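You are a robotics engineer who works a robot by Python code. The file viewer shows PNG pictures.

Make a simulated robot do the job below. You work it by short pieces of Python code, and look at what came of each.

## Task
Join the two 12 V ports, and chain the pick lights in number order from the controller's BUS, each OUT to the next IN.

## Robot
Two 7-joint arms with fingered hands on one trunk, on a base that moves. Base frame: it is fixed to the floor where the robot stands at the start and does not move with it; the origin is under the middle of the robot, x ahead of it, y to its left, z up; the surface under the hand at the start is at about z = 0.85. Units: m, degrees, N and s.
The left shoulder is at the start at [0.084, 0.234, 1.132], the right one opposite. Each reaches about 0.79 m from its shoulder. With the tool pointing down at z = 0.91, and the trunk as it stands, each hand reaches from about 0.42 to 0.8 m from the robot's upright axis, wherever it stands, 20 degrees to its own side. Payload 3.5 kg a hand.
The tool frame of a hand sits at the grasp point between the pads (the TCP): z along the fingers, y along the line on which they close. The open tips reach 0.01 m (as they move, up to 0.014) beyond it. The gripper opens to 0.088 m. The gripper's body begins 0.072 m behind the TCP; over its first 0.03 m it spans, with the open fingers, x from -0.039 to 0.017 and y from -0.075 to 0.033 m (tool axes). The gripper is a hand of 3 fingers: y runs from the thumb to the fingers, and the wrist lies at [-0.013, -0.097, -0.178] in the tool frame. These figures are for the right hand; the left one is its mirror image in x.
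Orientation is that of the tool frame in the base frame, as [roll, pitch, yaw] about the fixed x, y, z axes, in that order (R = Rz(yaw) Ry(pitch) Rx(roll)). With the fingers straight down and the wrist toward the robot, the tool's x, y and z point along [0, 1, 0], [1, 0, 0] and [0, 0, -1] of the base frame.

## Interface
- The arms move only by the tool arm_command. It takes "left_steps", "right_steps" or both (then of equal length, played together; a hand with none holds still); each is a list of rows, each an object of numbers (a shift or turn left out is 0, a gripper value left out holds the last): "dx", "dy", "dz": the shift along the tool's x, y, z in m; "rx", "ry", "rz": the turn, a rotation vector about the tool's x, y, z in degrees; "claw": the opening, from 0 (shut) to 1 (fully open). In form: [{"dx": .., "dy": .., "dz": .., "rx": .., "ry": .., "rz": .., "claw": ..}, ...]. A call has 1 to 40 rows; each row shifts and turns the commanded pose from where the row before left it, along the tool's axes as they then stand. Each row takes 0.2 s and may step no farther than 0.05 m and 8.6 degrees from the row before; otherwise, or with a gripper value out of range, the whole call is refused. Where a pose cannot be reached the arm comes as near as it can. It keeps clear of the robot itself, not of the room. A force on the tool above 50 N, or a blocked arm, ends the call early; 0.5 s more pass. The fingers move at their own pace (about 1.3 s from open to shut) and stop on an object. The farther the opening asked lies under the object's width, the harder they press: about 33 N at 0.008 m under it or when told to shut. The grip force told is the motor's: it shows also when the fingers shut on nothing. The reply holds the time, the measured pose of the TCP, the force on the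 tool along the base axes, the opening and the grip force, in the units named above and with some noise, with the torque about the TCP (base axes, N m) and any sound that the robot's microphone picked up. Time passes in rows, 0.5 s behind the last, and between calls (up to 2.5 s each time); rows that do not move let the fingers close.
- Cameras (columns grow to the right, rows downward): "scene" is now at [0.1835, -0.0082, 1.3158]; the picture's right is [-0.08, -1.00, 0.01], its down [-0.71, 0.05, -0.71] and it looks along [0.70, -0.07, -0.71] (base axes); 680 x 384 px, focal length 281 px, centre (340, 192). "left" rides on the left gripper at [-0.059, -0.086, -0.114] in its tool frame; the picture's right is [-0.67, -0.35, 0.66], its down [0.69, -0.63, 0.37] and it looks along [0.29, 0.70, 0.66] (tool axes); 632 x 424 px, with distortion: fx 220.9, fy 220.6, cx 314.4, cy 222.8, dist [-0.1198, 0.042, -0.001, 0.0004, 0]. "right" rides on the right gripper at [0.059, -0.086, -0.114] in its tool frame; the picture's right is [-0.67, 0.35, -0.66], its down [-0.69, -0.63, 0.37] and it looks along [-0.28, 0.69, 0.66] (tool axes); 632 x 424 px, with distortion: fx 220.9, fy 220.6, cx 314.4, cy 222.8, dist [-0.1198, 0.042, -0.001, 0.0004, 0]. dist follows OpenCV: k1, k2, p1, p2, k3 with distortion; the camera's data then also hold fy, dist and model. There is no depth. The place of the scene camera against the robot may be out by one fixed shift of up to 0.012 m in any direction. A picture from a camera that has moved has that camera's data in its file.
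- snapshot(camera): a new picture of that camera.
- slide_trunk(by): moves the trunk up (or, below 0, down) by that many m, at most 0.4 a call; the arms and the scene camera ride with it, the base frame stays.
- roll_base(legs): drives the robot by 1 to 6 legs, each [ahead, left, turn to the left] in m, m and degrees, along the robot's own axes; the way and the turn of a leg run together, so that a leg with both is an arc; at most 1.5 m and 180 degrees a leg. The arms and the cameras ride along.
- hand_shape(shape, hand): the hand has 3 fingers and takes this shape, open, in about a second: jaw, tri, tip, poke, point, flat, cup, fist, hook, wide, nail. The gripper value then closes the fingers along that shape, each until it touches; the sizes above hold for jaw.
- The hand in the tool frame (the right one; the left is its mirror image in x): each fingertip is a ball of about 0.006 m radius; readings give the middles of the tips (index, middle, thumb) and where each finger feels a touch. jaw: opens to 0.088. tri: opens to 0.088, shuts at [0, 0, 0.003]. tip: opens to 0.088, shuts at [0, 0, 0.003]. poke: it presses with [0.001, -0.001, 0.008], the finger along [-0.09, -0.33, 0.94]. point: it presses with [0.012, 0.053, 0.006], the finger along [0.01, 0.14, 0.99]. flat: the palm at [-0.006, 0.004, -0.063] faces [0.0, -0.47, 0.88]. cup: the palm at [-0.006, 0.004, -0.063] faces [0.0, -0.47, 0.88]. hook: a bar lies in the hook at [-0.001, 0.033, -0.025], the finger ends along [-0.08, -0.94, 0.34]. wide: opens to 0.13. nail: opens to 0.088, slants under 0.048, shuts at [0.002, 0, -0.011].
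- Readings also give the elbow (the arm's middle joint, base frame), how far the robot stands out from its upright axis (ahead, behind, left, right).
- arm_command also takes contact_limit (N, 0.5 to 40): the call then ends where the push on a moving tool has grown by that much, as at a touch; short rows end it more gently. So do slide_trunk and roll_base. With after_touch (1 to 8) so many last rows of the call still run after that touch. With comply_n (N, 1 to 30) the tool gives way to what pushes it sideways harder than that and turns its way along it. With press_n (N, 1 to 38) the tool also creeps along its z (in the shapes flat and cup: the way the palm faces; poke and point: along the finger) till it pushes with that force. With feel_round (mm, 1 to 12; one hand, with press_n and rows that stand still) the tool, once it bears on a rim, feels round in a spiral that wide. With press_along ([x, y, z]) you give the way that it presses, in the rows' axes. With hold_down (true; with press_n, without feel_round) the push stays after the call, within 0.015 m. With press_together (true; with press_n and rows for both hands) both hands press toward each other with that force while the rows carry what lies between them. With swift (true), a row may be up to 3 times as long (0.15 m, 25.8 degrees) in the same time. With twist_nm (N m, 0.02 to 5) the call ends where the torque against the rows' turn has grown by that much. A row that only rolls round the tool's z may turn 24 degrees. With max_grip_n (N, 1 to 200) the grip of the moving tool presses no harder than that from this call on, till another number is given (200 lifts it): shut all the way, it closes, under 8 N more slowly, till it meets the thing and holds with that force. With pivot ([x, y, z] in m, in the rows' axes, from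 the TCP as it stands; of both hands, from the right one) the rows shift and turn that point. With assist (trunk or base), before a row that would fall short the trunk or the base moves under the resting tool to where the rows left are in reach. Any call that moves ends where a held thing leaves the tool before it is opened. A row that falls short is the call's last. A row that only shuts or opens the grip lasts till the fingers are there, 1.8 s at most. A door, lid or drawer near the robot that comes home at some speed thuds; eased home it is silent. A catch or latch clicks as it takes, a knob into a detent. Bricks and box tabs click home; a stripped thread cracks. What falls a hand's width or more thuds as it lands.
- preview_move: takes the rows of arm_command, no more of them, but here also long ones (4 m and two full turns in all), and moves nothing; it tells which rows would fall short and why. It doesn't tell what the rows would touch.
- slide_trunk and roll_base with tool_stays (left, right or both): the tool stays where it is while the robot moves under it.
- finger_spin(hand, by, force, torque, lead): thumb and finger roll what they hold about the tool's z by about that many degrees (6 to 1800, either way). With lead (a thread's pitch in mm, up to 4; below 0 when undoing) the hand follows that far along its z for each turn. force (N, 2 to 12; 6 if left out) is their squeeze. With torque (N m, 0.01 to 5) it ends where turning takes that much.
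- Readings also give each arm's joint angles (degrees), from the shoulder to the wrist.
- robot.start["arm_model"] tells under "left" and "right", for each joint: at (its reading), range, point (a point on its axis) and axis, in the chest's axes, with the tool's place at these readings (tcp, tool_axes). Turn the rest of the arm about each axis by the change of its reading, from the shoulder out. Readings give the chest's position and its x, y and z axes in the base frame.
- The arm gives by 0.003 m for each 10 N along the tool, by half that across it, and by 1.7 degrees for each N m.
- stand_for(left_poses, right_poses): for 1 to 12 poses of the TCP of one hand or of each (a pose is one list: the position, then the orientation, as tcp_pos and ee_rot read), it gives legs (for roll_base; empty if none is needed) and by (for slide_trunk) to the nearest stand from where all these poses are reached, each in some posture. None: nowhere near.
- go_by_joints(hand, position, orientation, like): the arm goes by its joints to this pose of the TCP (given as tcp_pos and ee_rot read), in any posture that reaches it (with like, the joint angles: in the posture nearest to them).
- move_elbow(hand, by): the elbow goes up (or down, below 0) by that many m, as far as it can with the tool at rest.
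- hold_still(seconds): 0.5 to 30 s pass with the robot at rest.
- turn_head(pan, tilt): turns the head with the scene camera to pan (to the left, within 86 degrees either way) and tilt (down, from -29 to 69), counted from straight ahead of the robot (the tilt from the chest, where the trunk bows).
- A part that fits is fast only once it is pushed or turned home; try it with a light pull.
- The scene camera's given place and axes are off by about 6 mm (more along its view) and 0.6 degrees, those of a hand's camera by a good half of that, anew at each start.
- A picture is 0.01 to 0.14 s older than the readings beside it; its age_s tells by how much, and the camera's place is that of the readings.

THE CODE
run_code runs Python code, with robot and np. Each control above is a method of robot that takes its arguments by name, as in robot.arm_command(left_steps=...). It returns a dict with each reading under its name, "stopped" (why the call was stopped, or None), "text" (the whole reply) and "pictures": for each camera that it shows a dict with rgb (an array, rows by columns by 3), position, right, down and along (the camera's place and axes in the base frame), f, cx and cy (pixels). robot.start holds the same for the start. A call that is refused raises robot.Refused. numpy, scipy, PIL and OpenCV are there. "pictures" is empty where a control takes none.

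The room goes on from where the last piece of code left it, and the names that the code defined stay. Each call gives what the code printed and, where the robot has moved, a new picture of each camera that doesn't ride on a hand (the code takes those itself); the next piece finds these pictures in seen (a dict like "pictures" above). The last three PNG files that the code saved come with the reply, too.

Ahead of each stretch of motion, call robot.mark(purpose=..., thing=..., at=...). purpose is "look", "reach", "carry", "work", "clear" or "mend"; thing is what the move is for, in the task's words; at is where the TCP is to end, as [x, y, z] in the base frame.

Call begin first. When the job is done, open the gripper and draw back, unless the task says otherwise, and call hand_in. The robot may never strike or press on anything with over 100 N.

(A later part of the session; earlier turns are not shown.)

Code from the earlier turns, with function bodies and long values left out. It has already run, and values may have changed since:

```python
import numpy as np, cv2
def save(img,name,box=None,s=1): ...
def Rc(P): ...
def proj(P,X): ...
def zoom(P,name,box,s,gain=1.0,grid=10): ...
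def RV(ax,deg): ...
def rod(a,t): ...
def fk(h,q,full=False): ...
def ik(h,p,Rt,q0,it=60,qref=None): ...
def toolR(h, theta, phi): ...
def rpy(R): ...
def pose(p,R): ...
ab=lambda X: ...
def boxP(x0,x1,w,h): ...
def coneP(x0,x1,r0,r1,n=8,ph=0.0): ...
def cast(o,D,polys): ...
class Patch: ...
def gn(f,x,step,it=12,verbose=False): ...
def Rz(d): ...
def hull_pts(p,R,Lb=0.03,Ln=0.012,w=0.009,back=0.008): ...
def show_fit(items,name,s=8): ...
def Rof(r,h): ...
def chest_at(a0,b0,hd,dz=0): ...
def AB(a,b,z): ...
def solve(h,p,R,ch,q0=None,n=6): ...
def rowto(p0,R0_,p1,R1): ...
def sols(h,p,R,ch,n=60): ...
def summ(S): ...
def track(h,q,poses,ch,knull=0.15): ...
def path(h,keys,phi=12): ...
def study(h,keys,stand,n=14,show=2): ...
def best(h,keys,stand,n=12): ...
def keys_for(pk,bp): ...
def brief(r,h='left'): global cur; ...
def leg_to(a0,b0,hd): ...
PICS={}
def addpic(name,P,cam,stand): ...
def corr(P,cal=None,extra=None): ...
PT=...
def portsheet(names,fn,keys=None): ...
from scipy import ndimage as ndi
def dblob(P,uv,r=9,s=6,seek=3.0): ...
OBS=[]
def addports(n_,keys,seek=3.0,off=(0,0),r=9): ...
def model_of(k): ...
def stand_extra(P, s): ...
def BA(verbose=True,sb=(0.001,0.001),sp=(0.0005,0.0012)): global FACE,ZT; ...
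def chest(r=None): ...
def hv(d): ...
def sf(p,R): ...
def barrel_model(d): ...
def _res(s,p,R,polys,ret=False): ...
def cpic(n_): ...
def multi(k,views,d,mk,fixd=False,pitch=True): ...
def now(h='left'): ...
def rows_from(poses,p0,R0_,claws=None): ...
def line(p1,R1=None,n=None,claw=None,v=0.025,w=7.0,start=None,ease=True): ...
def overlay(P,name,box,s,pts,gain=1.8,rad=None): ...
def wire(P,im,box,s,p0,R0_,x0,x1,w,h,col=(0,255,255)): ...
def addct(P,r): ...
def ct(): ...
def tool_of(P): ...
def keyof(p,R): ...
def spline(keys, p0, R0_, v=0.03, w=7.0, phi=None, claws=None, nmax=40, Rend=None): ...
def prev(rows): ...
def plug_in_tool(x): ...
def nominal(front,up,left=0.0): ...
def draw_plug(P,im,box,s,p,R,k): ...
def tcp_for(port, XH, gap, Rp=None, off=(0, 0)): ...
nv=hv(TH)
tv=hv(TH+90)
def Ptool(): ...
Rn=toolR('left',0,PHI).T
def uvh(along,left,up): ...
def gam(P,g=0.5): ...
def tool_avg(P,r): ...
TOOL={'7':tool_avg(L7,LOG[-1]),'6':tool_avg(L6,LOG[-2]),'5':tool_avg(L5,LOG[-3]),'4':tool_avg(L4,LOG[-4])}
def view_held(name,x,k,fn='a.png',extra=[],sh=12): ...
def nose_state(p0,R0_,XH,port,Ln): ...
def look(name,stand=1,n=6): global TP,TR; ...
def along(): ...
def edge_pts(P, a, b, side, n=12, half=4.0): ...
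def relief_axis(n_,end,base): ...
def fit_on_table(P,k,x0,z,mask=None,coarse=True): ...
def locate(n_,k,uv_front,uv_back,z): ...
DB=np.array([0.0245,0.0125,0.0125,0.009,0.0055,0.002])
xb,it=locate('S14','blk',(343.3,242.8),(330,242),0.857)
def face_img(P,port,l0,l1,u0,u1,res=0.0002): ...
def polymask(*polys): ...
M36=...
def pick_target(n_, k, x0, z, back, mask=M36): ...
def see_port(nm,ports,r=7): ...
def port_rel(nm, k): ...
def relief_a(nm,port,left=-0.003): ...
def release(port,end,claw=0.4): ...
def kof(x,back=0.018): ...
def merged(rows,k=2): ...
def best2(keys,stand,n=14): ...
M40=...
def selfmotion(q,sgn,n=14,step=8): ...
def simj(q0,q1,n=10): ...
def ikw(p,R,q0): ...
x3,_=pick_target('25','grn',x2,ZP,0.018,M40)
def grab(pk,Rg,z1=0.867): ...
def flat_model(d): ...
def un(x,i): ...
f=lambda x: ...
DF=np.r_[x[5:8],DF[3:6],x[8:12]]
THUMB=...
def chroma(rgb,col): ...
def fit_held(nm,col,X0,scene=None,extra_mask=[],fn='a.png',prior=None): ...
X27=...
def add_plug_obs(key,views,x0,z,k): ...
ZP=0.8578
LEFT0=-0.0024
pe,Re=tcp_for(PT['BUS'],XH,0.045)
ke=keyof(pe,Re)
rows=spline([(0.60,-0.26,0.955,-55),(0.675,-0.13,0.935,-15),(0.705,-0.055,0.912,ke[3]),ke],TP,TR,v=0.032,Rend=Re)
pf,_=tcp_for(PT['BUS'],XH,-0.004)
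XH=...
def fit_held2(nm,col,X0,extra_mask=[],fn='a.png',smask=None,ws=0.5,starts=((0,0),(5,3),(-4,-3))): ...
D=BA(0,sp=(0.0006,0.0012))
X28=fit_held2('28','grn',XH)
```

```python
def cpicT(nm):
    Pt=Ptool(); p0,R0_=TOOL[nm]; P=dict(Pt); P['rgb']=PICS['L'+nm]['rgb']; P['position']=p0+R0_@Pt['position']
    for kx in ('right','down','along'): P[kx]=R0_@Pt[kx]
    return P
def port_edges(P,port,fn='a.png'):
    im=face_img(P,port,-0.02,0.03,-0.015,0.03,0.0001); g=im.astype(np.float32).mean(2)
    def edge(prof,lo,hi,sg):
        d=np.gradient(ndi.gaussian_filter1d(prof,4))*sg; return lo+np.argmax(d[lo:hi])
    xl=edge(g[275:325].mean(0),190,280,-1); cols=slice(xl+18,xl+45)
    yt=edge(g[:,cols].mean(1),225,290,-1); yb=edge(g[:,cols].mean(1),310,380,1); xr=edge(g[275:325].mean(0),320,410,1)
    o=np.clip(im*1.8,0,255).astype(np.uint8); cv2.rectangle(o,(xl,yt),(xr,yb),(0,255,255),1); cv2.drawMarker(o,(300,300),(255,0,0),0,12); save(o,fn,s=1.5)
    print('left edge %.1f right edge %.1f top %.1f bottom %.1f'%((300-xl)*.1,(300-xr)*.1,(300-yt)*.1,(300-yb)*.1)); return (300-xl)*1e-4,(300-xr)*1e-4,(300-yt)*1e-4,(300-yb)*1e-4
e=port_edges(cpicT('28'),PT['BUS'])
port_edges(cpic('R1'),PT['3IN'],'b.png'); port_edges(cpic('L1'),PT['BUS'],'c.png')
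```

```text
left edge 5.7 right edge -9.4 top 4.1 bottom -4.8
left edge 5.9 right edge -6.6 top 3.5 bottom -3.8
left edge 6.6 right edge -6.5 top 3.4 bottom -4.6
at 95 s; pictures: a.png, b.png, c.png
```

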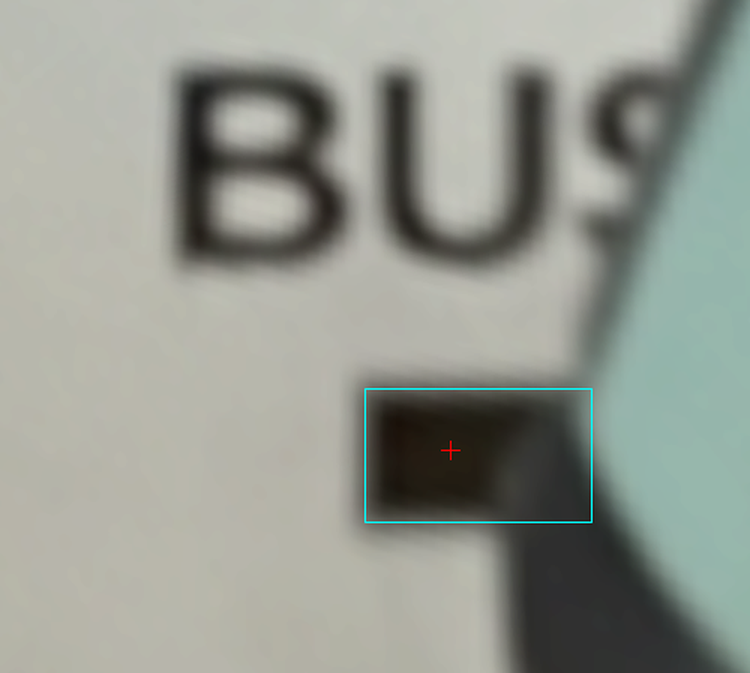

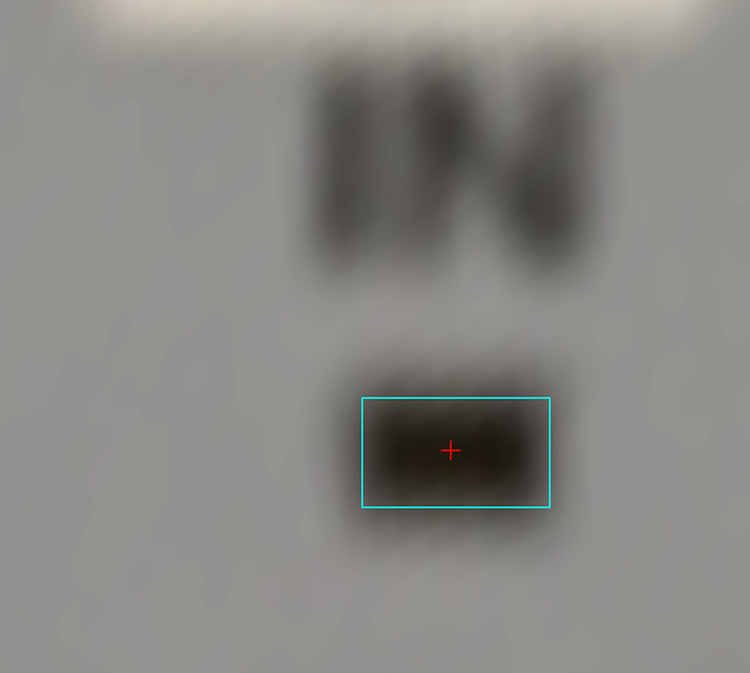

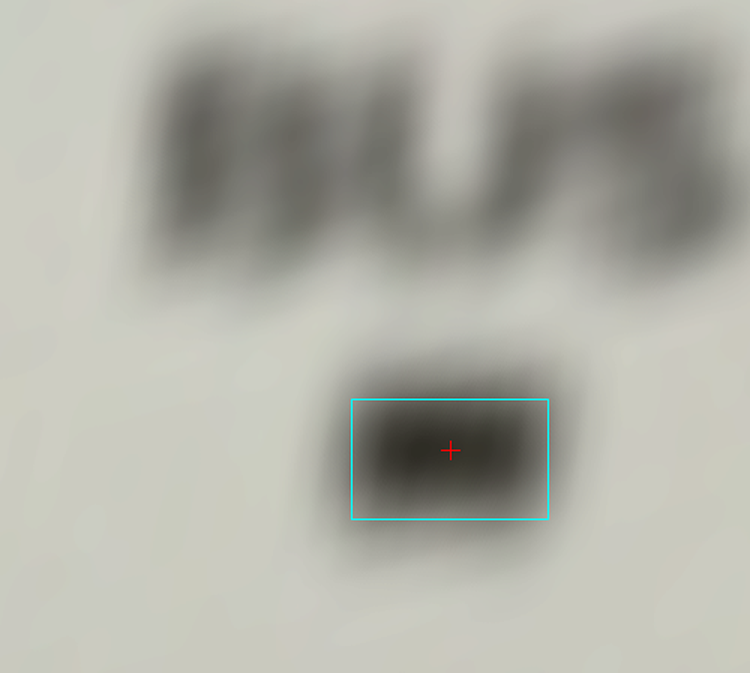

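```python
XH=nominal(0.0161,-0.0019,-0.0005); XH[3:6]=0,-1,-3.5
po=PT['BUS']-0.0003*tv+[0,0,-0.0002]
p1,R1_=tcp_for(po,XH,0.0175); print(rpy(R1_))
rows=line(p1,R1_,n=5,start=(TP,TR))+[{}]
if prev(rows):
    r=robot.arm_command(left_steps=rows); brief(r); look('29'); print(nose_state(TP,TR,XH,po,DF[3]))
    addports('S29',['2IN','2OUT','1IN','1OUT','3IN','3OUT']); D=BA(0,sp=(0.0006,0.0012))
    X29=fit_held2('29','grn',XH)
    corners=[PT['BUS']+sy*0.0063*tv+[0,0,sz*0.0044] for sy in (1,-1) for sz in (1,-1)]
    view_held('29',XH,'flat','c.png',corners); print(nose_state(TP,TR,X29,po,DF[3]))
```

```text
[-176.40817356  -12.97532876   11.69905922]
6 rows: every row is in reach
{'stopped': None, 'time_s': 97.0, 'left_tcp_pos': [0.7409, 0.1191, 0.9041], 'left_ee_rot': [-176.4, -12.9, 11.7], 'left_wrist_force': [-1.0, 0.4, -0.1], 'left_ft_torque': [0.03, -0.03, -0.01], 'left_opening': 0.0119, 'left_finger_force': 33.2, 'left_joint angles': [39.5, 107.5, -56.8, 80.6, -46.7, 49.9, 84.7], 'left_elbow': [0.4335, 0.2651, 1.1888]}
   left_touch : [[-0.0036, 0.01, 0.003], [0.0084, 0.0096, 0.0016], [-0.0019, -0.0076, 0.0015]]
   left joints allow a turn about the tool's z of : [310.0, -20.0]
tool [0.7418 0.1195 0.9044] [-176.39  -13.01   11.69] panel [ 0.75   -0.044   0.9044 -0.8119]
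tip: depth -5.6 left 0.3 up -0.8 mm; yaw -0.0 pitch 0.0
  front [15.6 -0.5 -2.3] tip [26.9 -0.8 -2.9] ypr [-1.1 -3.2 -4.6] scene off [-0.  -0.8 -0.6] 1.567
  front [15.7 -0.1 -2. ] tip [27.  -0.1 -2.4] ypr [ 0.1 -2.1 -5.4] scene off [-0.1 -1.  -0.6] 1.577
  front [15.7 -0.7 -2.5] tip [26.9 -0.9 -3.3] ypr [-1.2 -3.6 -3.7] scene off [-0.1 -0.8 -0.6] 1.572
tip: depth -6.0 left 0.1 up -1.6 mm; yaw -1.0 pitch -2.2
at 97 s; pictures: scene, a.png, c.png
```

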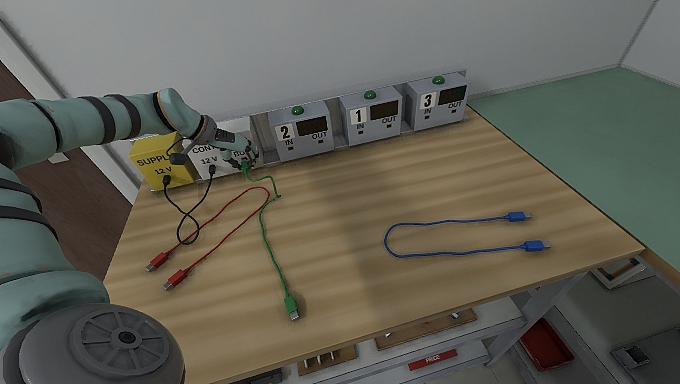

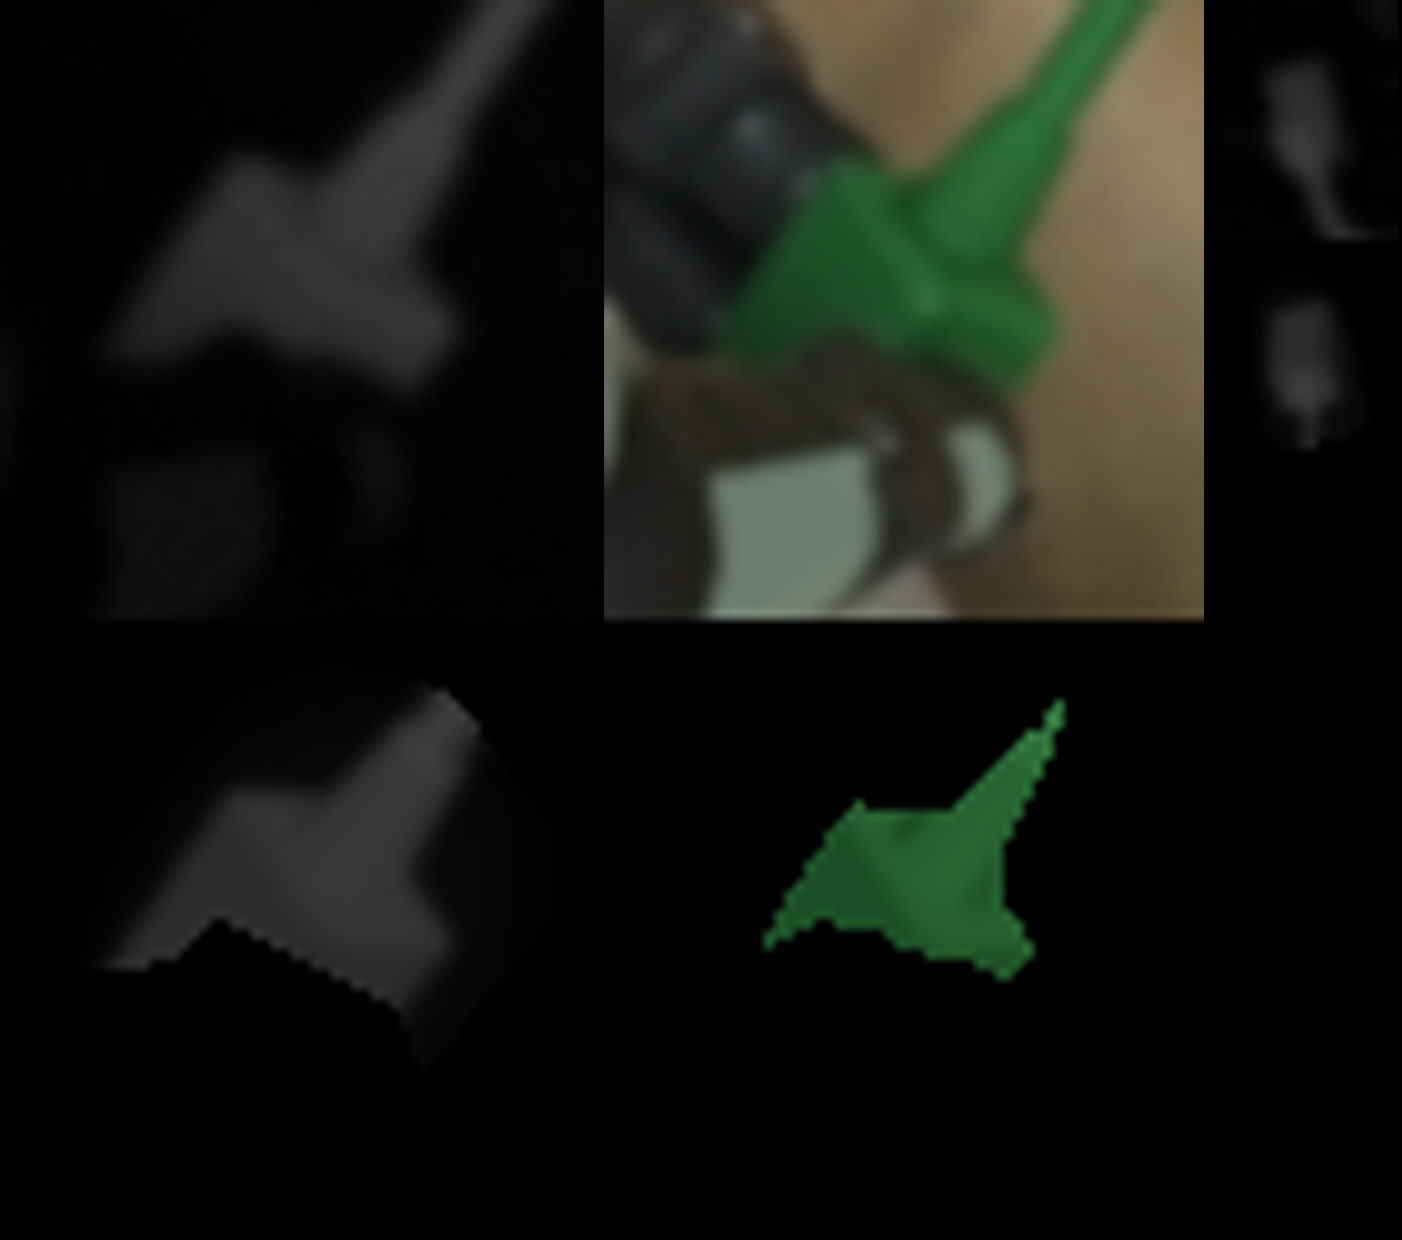

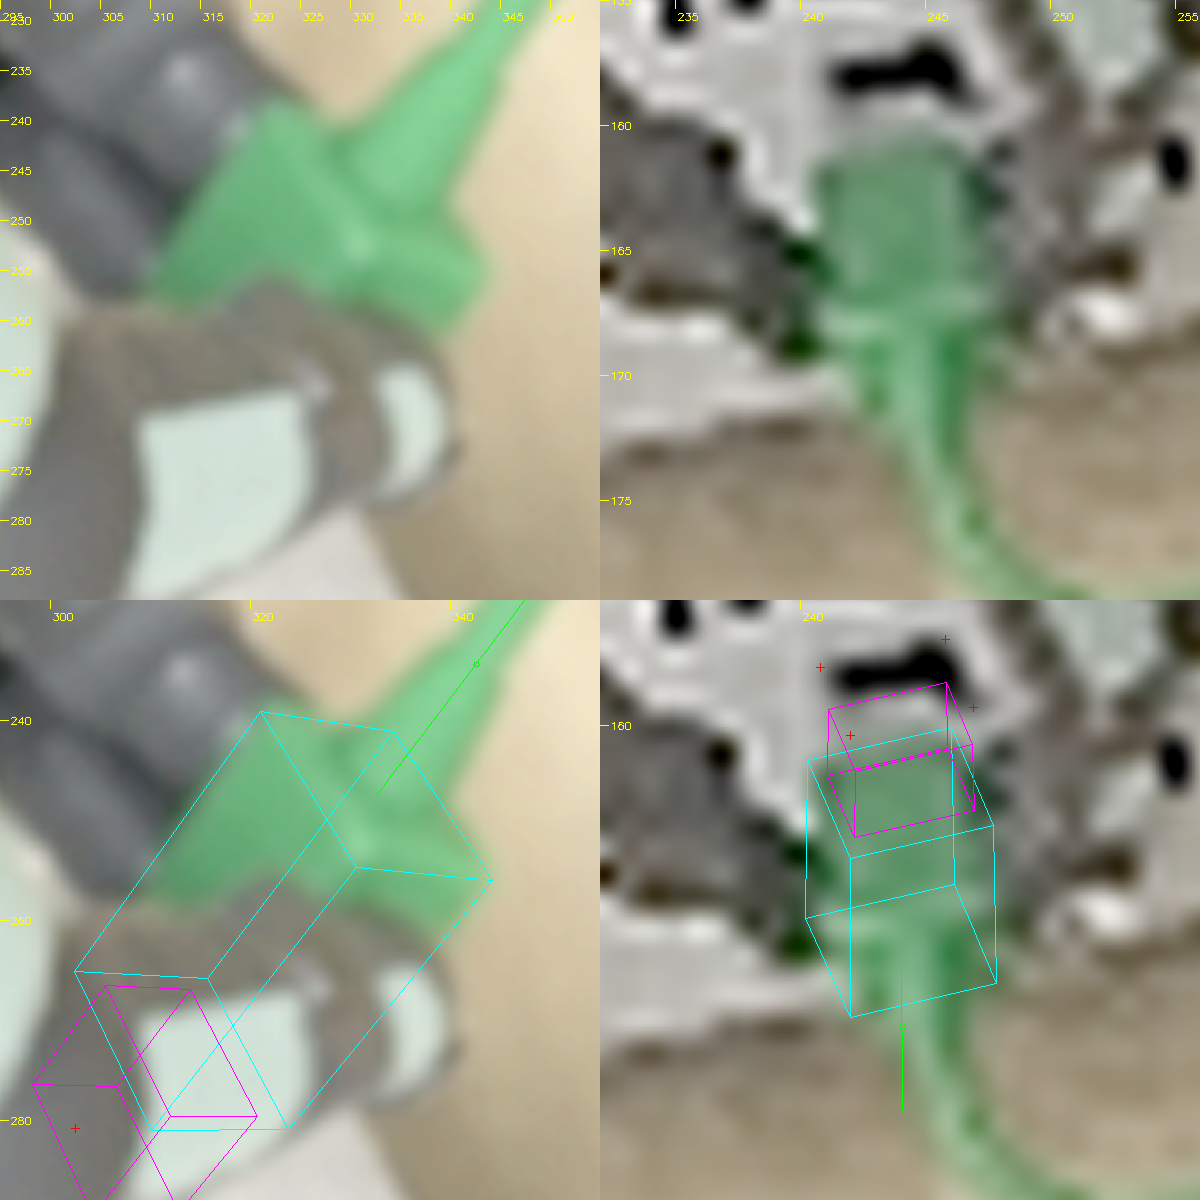

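```python
robot.mark(purpose='work',thing='push the green plug home in BUS',at=[float(v) for v in tcp_for(po,XH,0)[0]])
rows=line(TP+0.002*nv+[0,0,0.0009],TR,n=1,start=(TP,TR))+[{}]*9
r=robot.arm_command(left_steps=rows,press_n=7,press_along=along()); brief(r); print(r['left_fingertips']); look('30'); print(nose_state(TP,TR,XH,po,DF[3]))
view_held('30',XH,'flat','c.png',corners)
```

```text
{'stopped': None, 'time_s': 99.2, 'left_tcp_pos': [0.748, 0.1212, 0.9056], 'left_ee_rot': [-176.4, -12.9, 11.6], 'left_wrist_force': [-6.2, -1.4, 1.3], 'left_ft_torque': [-0.03, 0.03, -0.04], 'left_opening': 0.0117, 'left_finger_force': 32.5, 'left_joint angles': [40.3, 106.3, -56.4, 78.3, -48.3, 51.9, 84.3], 'left_elbow': [0.4378, 0.261, 1.185]}
   left_mean force : [-4.51, -1.13, 0.67]
   left_touch : [[-0.0042, 0.0084, 0.003], [0.008, 0.009, 0.0031], [-0.0007, -0.0071, 0.0014]]
   right_mean force : [0.05, -0.11, -0.12]
   left joints allow a turn about the tool's z of : [310.0, -20.0]
[[-0.0041, 0.0115, 0.0037], [0.0072, 0.0122, 0.003], [-0.0008, -0.01, 0.0005]]
tool [0.7477 0.1209 0.906 ] [-176.39  -12.95   11.61] panel [ 0.7561 -0.0439  0.906  -0.8993]
tip: depth 0.5 left 0.4 up 0.8 mm; yaw -0.1 pitch -0.0
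at 99 s; pictures: scene, c.png
```

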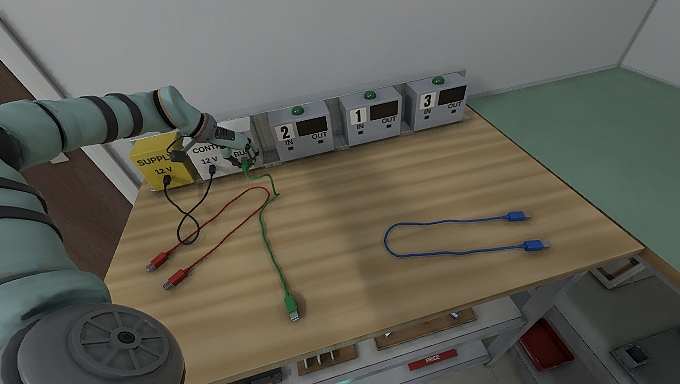

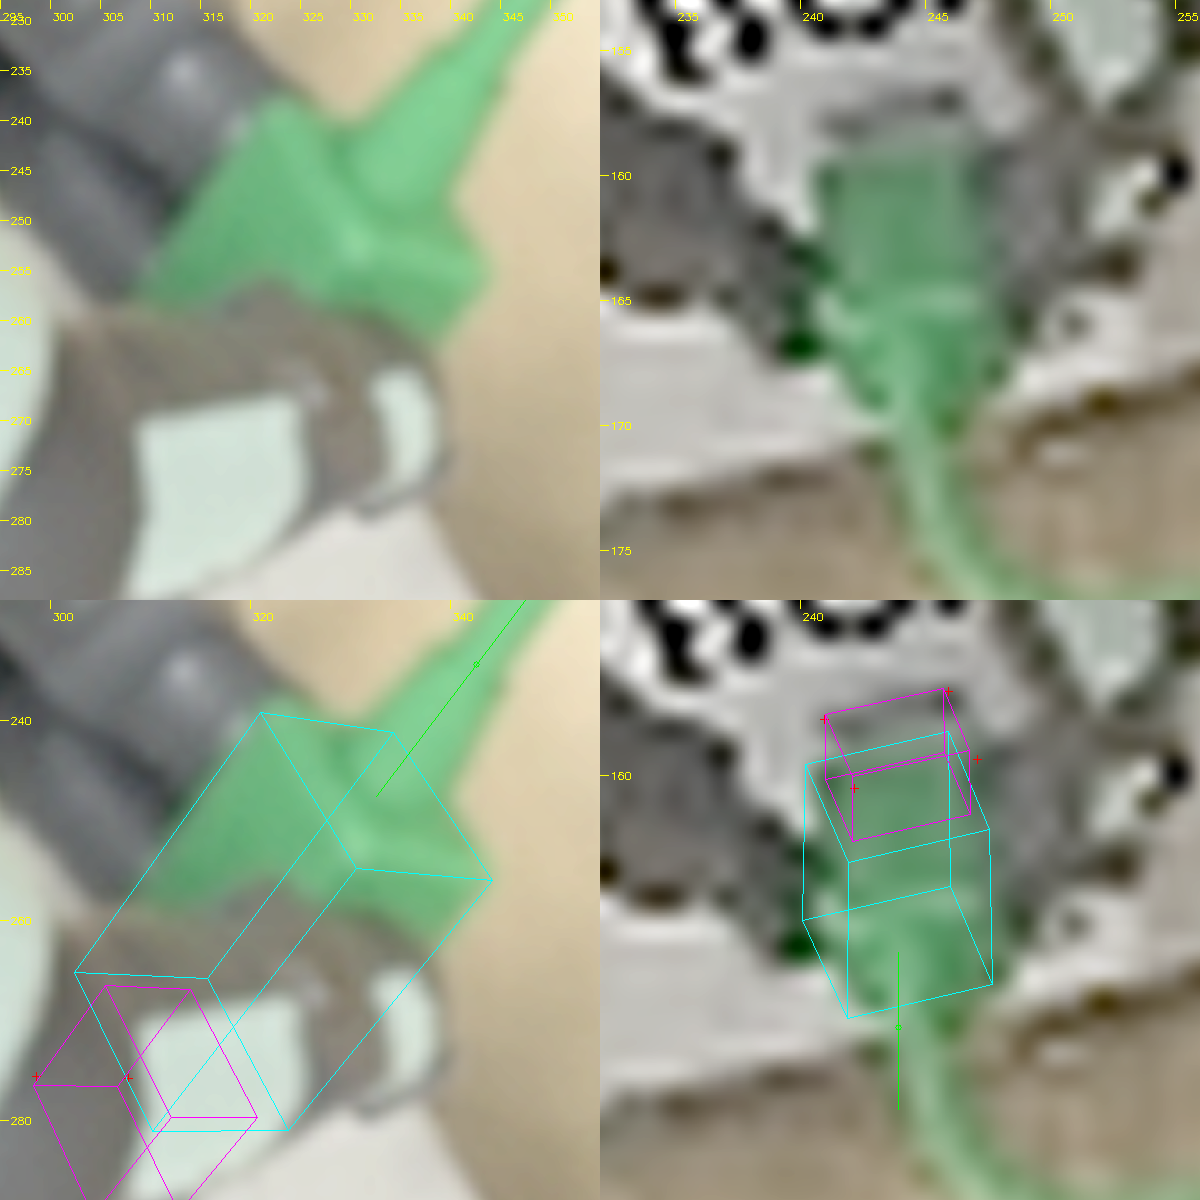

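```python
rows=line(TP+[0,0,0.0011],TR,n=3,start=(TP,TR),ease=False)+[{}]*6
r=robot.arm_command(left_steps=rows,press_n=10,press_along=along()); brief(r); print(r['left_fingertips']); look('31'); print(nose_state(TP,TR,XH,po,DF[3]))
view_held('31',XH,'flat','c.png',corners)
```

```text
{'stopped': None, 'time_s': 101.1, 'left_tcp_pos': [0.7481, 0.1201, 0.9079], 'left_ee_rot': [-176.5, -12.9, 11.8], 'left_wrist_force': [-8.8, -0.4, 0.3], 'left_ft_torque': [-0.04, 0.0, 0.05], 'left_opening': 0.0117, 'left_finger_force': 32.5, 'left_joint angles': [40.6, 105.9, -56.2, 77.8, -48.9, 52.6, 84.5], 'left_elbow': [0.4344, 0.2621, 1.1824]}
   left_mean force : [-8.75, -1.41, 1.17]
   left_touch : [[-0.0048, 0.0087, 0.0031], [0.008, 0.0094, 0.0032], [-0.0011, -0.0073, 0.0028]]
   right_mean force : [-0.28, 0.05, -0.08]
   left joints allow a turn about the tool's z of : [310.0, -20.0]
[[-0.0049, 0.0118, 0.0033], [0.0072, 0.0122, 0.003], [-0.0008, -0.0097, 0.0013]]
tool [0.748  0.1202 0.9074] [-176.47  -12.84   11.78] panel [ 0.7562 -0.0447  0.9074 -0.7304]
tip: depth 0.6 left -0.3 up 2.1 mm; yaw 0.1 pitch -0.1
at 101 s; pictures: scene, c.png
```

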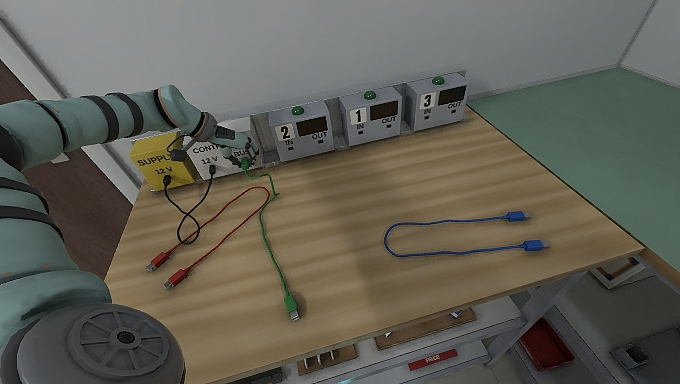

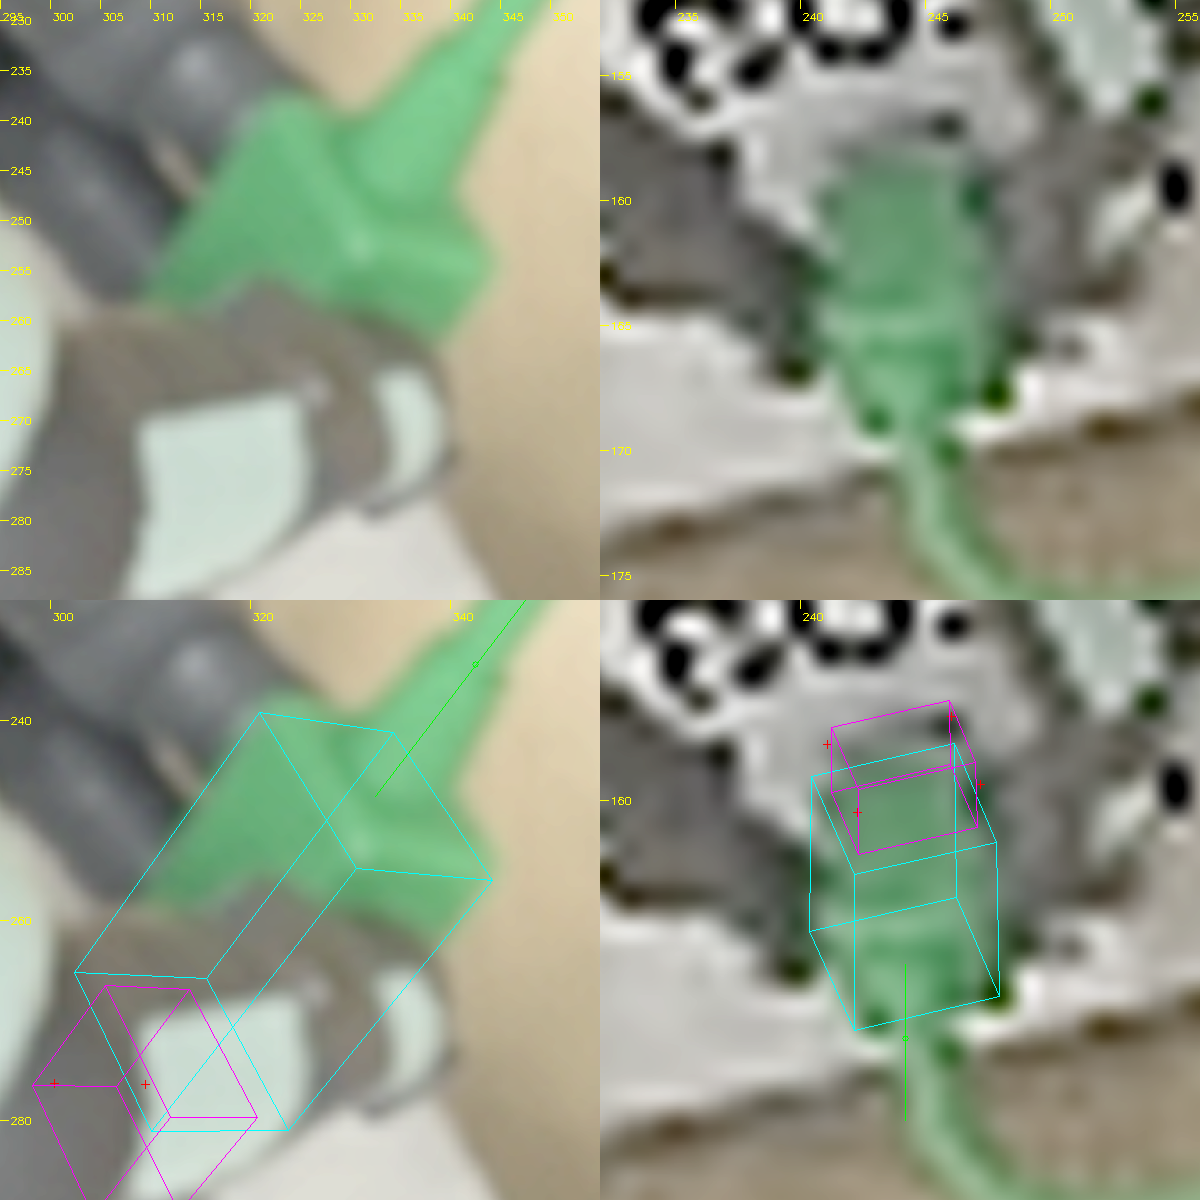

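```python
for n_ in ('S30','S31'): addports(n_,['2IN','2OUT','1IN','1OUT','3IN','3OUT'])
D=BA(0,sp=(0.0006,0.0012))
ims=[]
for n_ in ('S23','S29','S30','S31'):
    im=face_img(cpic(n_),PT['BUS'],-0.015,0.015,-0.025,0.015,0.0001).copy(); cv2.rectangle(im,(150-63,150-44),(150+63,150+44),(255,0,0),1); ims.append(im)
save(np.hstack(ims),'a.png',s=1.25)
np.set_printoptions(linewidth=200,suppress=True)
for n_ in ('S23','S30','S31'): print(n_,proj(cpic(n_),PT['BUS']).round(2)); print(PICS[n_]['rgb'][154:162,238:250].mean(2).round().astype(int))
X31=fit_held2('31','grn',XH,fn='b.png',starts=((0,0),(-2,-5))); print(nose_state(TP,TR,X31,po,0.0122))
```

```text
S23 [244.77 159.42]
[[  0 175 135   0 183 189  25  53  92   0   0   0]
 [173   0 149   7   0   0   2 164 150 160 164 160]
 [  3   0 153 146 155 155 152 140 136 136 134 134]
 [140 138 127 125 130 136 142 135 130 120 136 129]
 [118 117 120 120 100  98  72  33   0  69 146 128]
 [114 114 119  88  25   0   1   6   2  20  99 131]
 [114 113 116 132 100   0   1   1   0   1  99 129]
 [113 113 115 122  90  27  58  92 114 120 128 125]]
S30 [244.04 158.54]
[[  0  57  39   0  17   0  61  92  89  83  28  19]
 [  0  67 114  93  89  92  84  84  72  84  52  24]
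 [103  95  91  89  81  77  79  83  78  76  79  31]
 [ 95  91  92  77  73  52  39  33  18  68  77  66]
 [ 96  87  90  46  29  39  47  52  55  50  81  51]
 [ 93  83  93  74  45  48  50  47  46  33  22  30]
 [ 96  92  93  24  36  35  36  36  42  19  25  42]
 [ 49  96 104  31  38  41  39  38  42  26  29  39]]
S31 [244.21 158.54]
[[ 31   9  89   0  10   0  36 100  91  87  60  22]
 [  0  31 111  99  90  86  85  88  74  71  73  25]
 [108 101  93  92  82  78  73  84  82  72  78  59]
 [ 99  91  88  80  78  56  41  27   7  62  74  82]
 [112  82  82  58  36  42  45  53  52  44  59  41]
 [ 84  82  81  69  41  35  37  38  44  23  22  39]
 [ 73 101  91  32  38  42  39  41  45   9  31  45]
 [ 17  39 103  48  41  43  41  41  45  31  22  39]]
  front [15.  -1.4 -3.7] tip [26.3 -1.9 -4.8] ypr [-2.6 -5.8 -5.5] scene off [ 0.2 -0.7 -0.4] 1.505
  front [14.9 -1.2 -3.2] tip [26.2 -1.6 -4.2] ypr [-2.3 -5.2 -5.9] scene off [ 0.1 -0.8 -0.5] 1.496
tip: depth 0.3 left -1.3 up -0.2 mm; yaw -2.0 pitch -4.5
at 101 s; pictures: a.png, b.png
```

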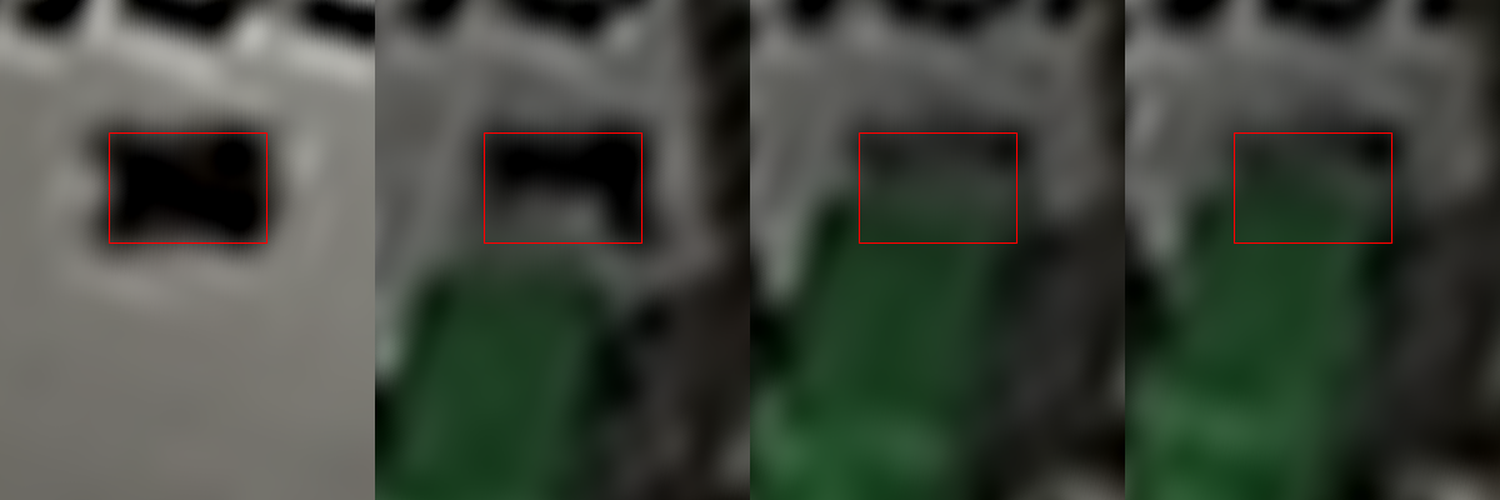

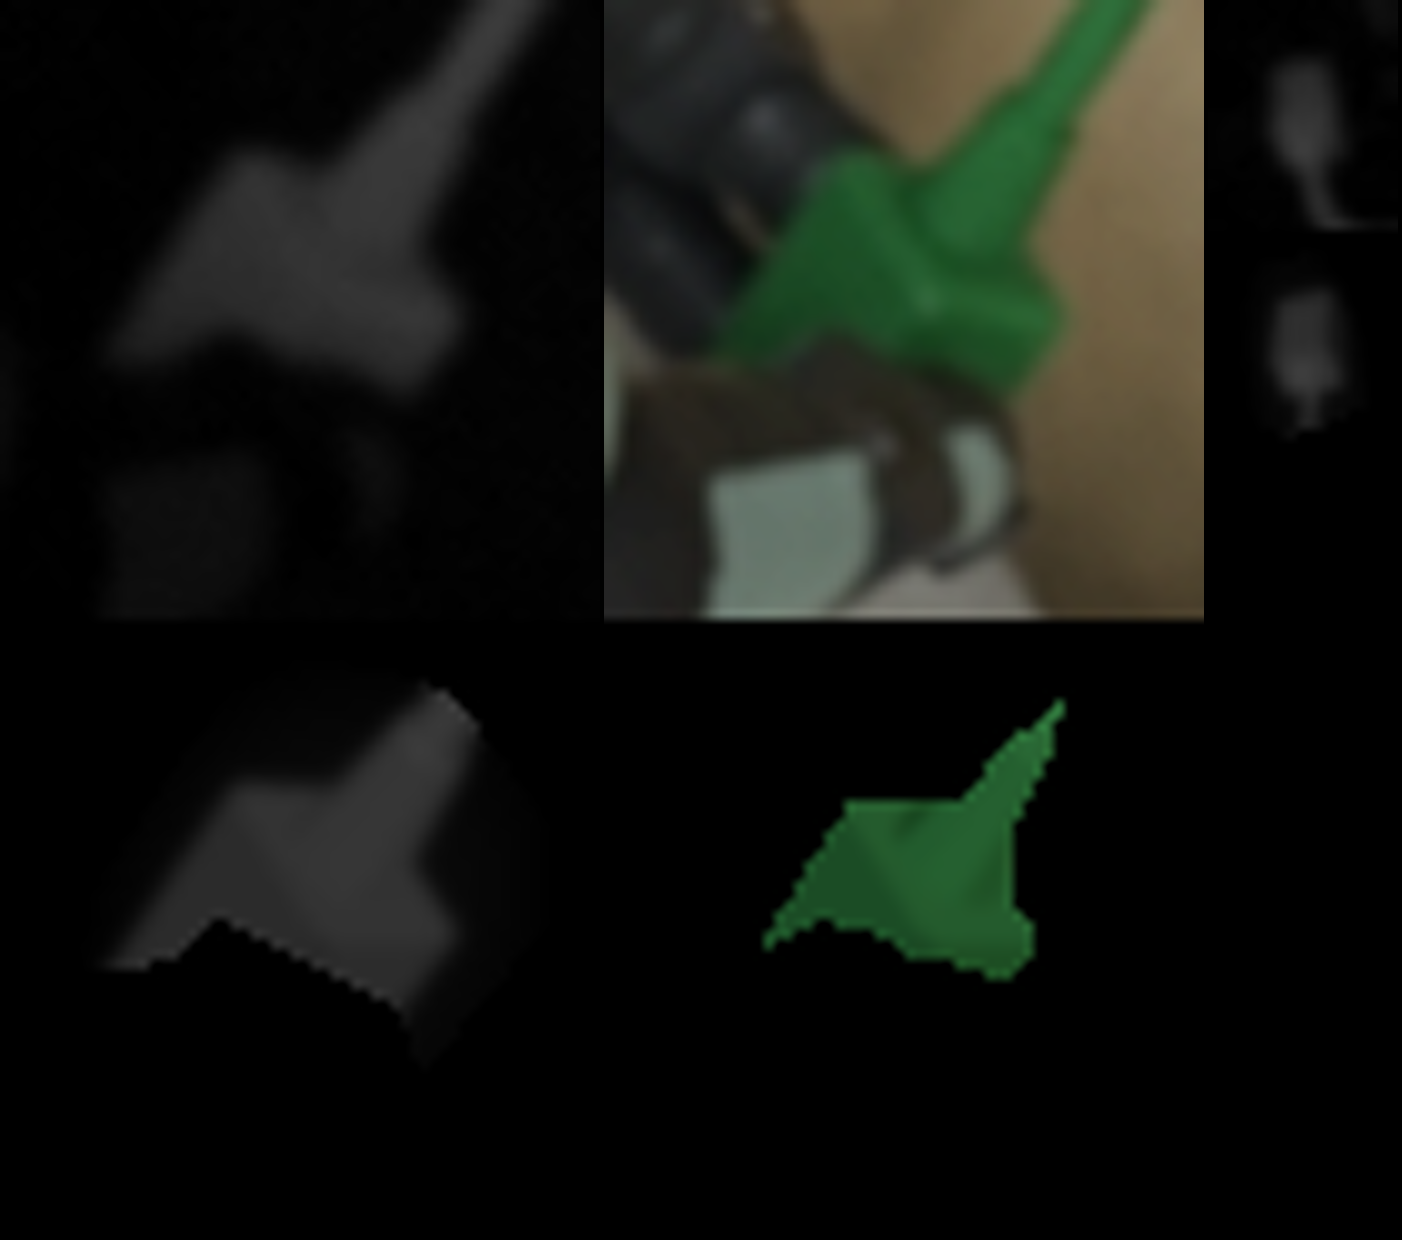

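```python
XH=X31.copy(); pp,Rp=plug_in_tool(XH); tip=pp+0.012*Rp[:,0]
def wiggle(offs,rots,tip):
    # offs: (left,up) of the tip in m; rots: (yaw,pitch,roll) in degrees, about the tip, panel axes
    c0=TP+TR@tip; ps=[]
    for (l,u),(y,p_,r_) in zip(offs,rots):
        R=RV([0,0,1],y)@RV(tv,-p_)@RV(nv,r_)@TR; ps.append((c0+l*tv+[0,0,u]-R@tip,R))
    return rows_from(ps,TP,TR)
offs=[(0,-0.0003*i) for i in (1,2,3)]; rots=[(0.3*i,1.0*i,-0.4*i) for i in (1,2,3)]
for i in range(1,15):
    a=2*np.pi*i/7; rr=0.0011*min(1,i/5,(14-i)/3); offs.append((rr*np.sin(a),-0.0009-rr*np.cos(a))); rots.append((0.9,3,-1.2+1.5*np.sin(2*np.pi*i/9.33)))
rows=wiggle(offs,rots,tip)+[{}]*2
r=robot.arm_command(left_steps=rows,press_n=3,press_along=along()); brief(r); print(r['left_fingertips']); look('32'); print(nose_state(TP,TR,XH,po,0.0122))
addports('S32',['2IN','2OUT','1IN','1OUT','3IN','3OUT']); D=BA(0,sp=(0.0006,0.0012))
X32=fit_held2('32','grn',XH,fn='b.png',starts=((-1,-3),)); print(nose_state(TP,TR,X32,po,0.0122)); view_held('32',X32,'flat','c.png',corners)
```

```text
{'stopped': None, 'time_s': 105.1, 'left_tcp_pos': [0.7455, 0.1198, 0.9044], 'left_ee_rot': [-177.4, -15.9, 13.0], 'left_wrist_force': [-4.2, 0.8, -0.3], 'left_ft_torque': [-0.01, 0.0, 0.04], 'left_opening': 0.0116, 'left_finger_force': 33.1, 'left_joint angles': [38.0, 108.5, -56.6, 82.2, -43.4, 44.5, 84.5], 'left_elbow': [0.4287, 0.2653, 1.193]}
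   left_mean force : [-3.75, 0.88, 0.56]
   left_touch : [[-0.0047, 0.0092, 0.0032], [0.0075, 0.0091, 0.0031], [-0.0005, -0.0075, 0.0029]]
   right_mean force : [0.15, -0.15, 0.28]
   left joints allow a turn about the tool's z of : [250.0, -20.0]
[[-0.0049, 0.0118, 0.0033], [0.0075, 0.0127, 0.0027], [-0.0004, -0.0101, 0.0022]]
tool [0.7461 0.1201 0.9048] [-177.38  -15.95   13.01] panel [ 0.7544 -0.0443  0.9048  0.5036]
tip: depth -1.3 left -0.6 up -1.3 mm; yaw -1.1 pitch -1.3
  front [15.9 -0.7 -1.6] tip [27.2 -1.  -1.8] ypr [-1.6 -1.  -2.3] scene off [ 0.1 -0.8 -0.4] 1.528
tip: depth -0.5 left -0.0 up 1.3 mm; yaw -0.5 pitch 2.9
at 105 s; pictures: scene, b.png, c.png
```

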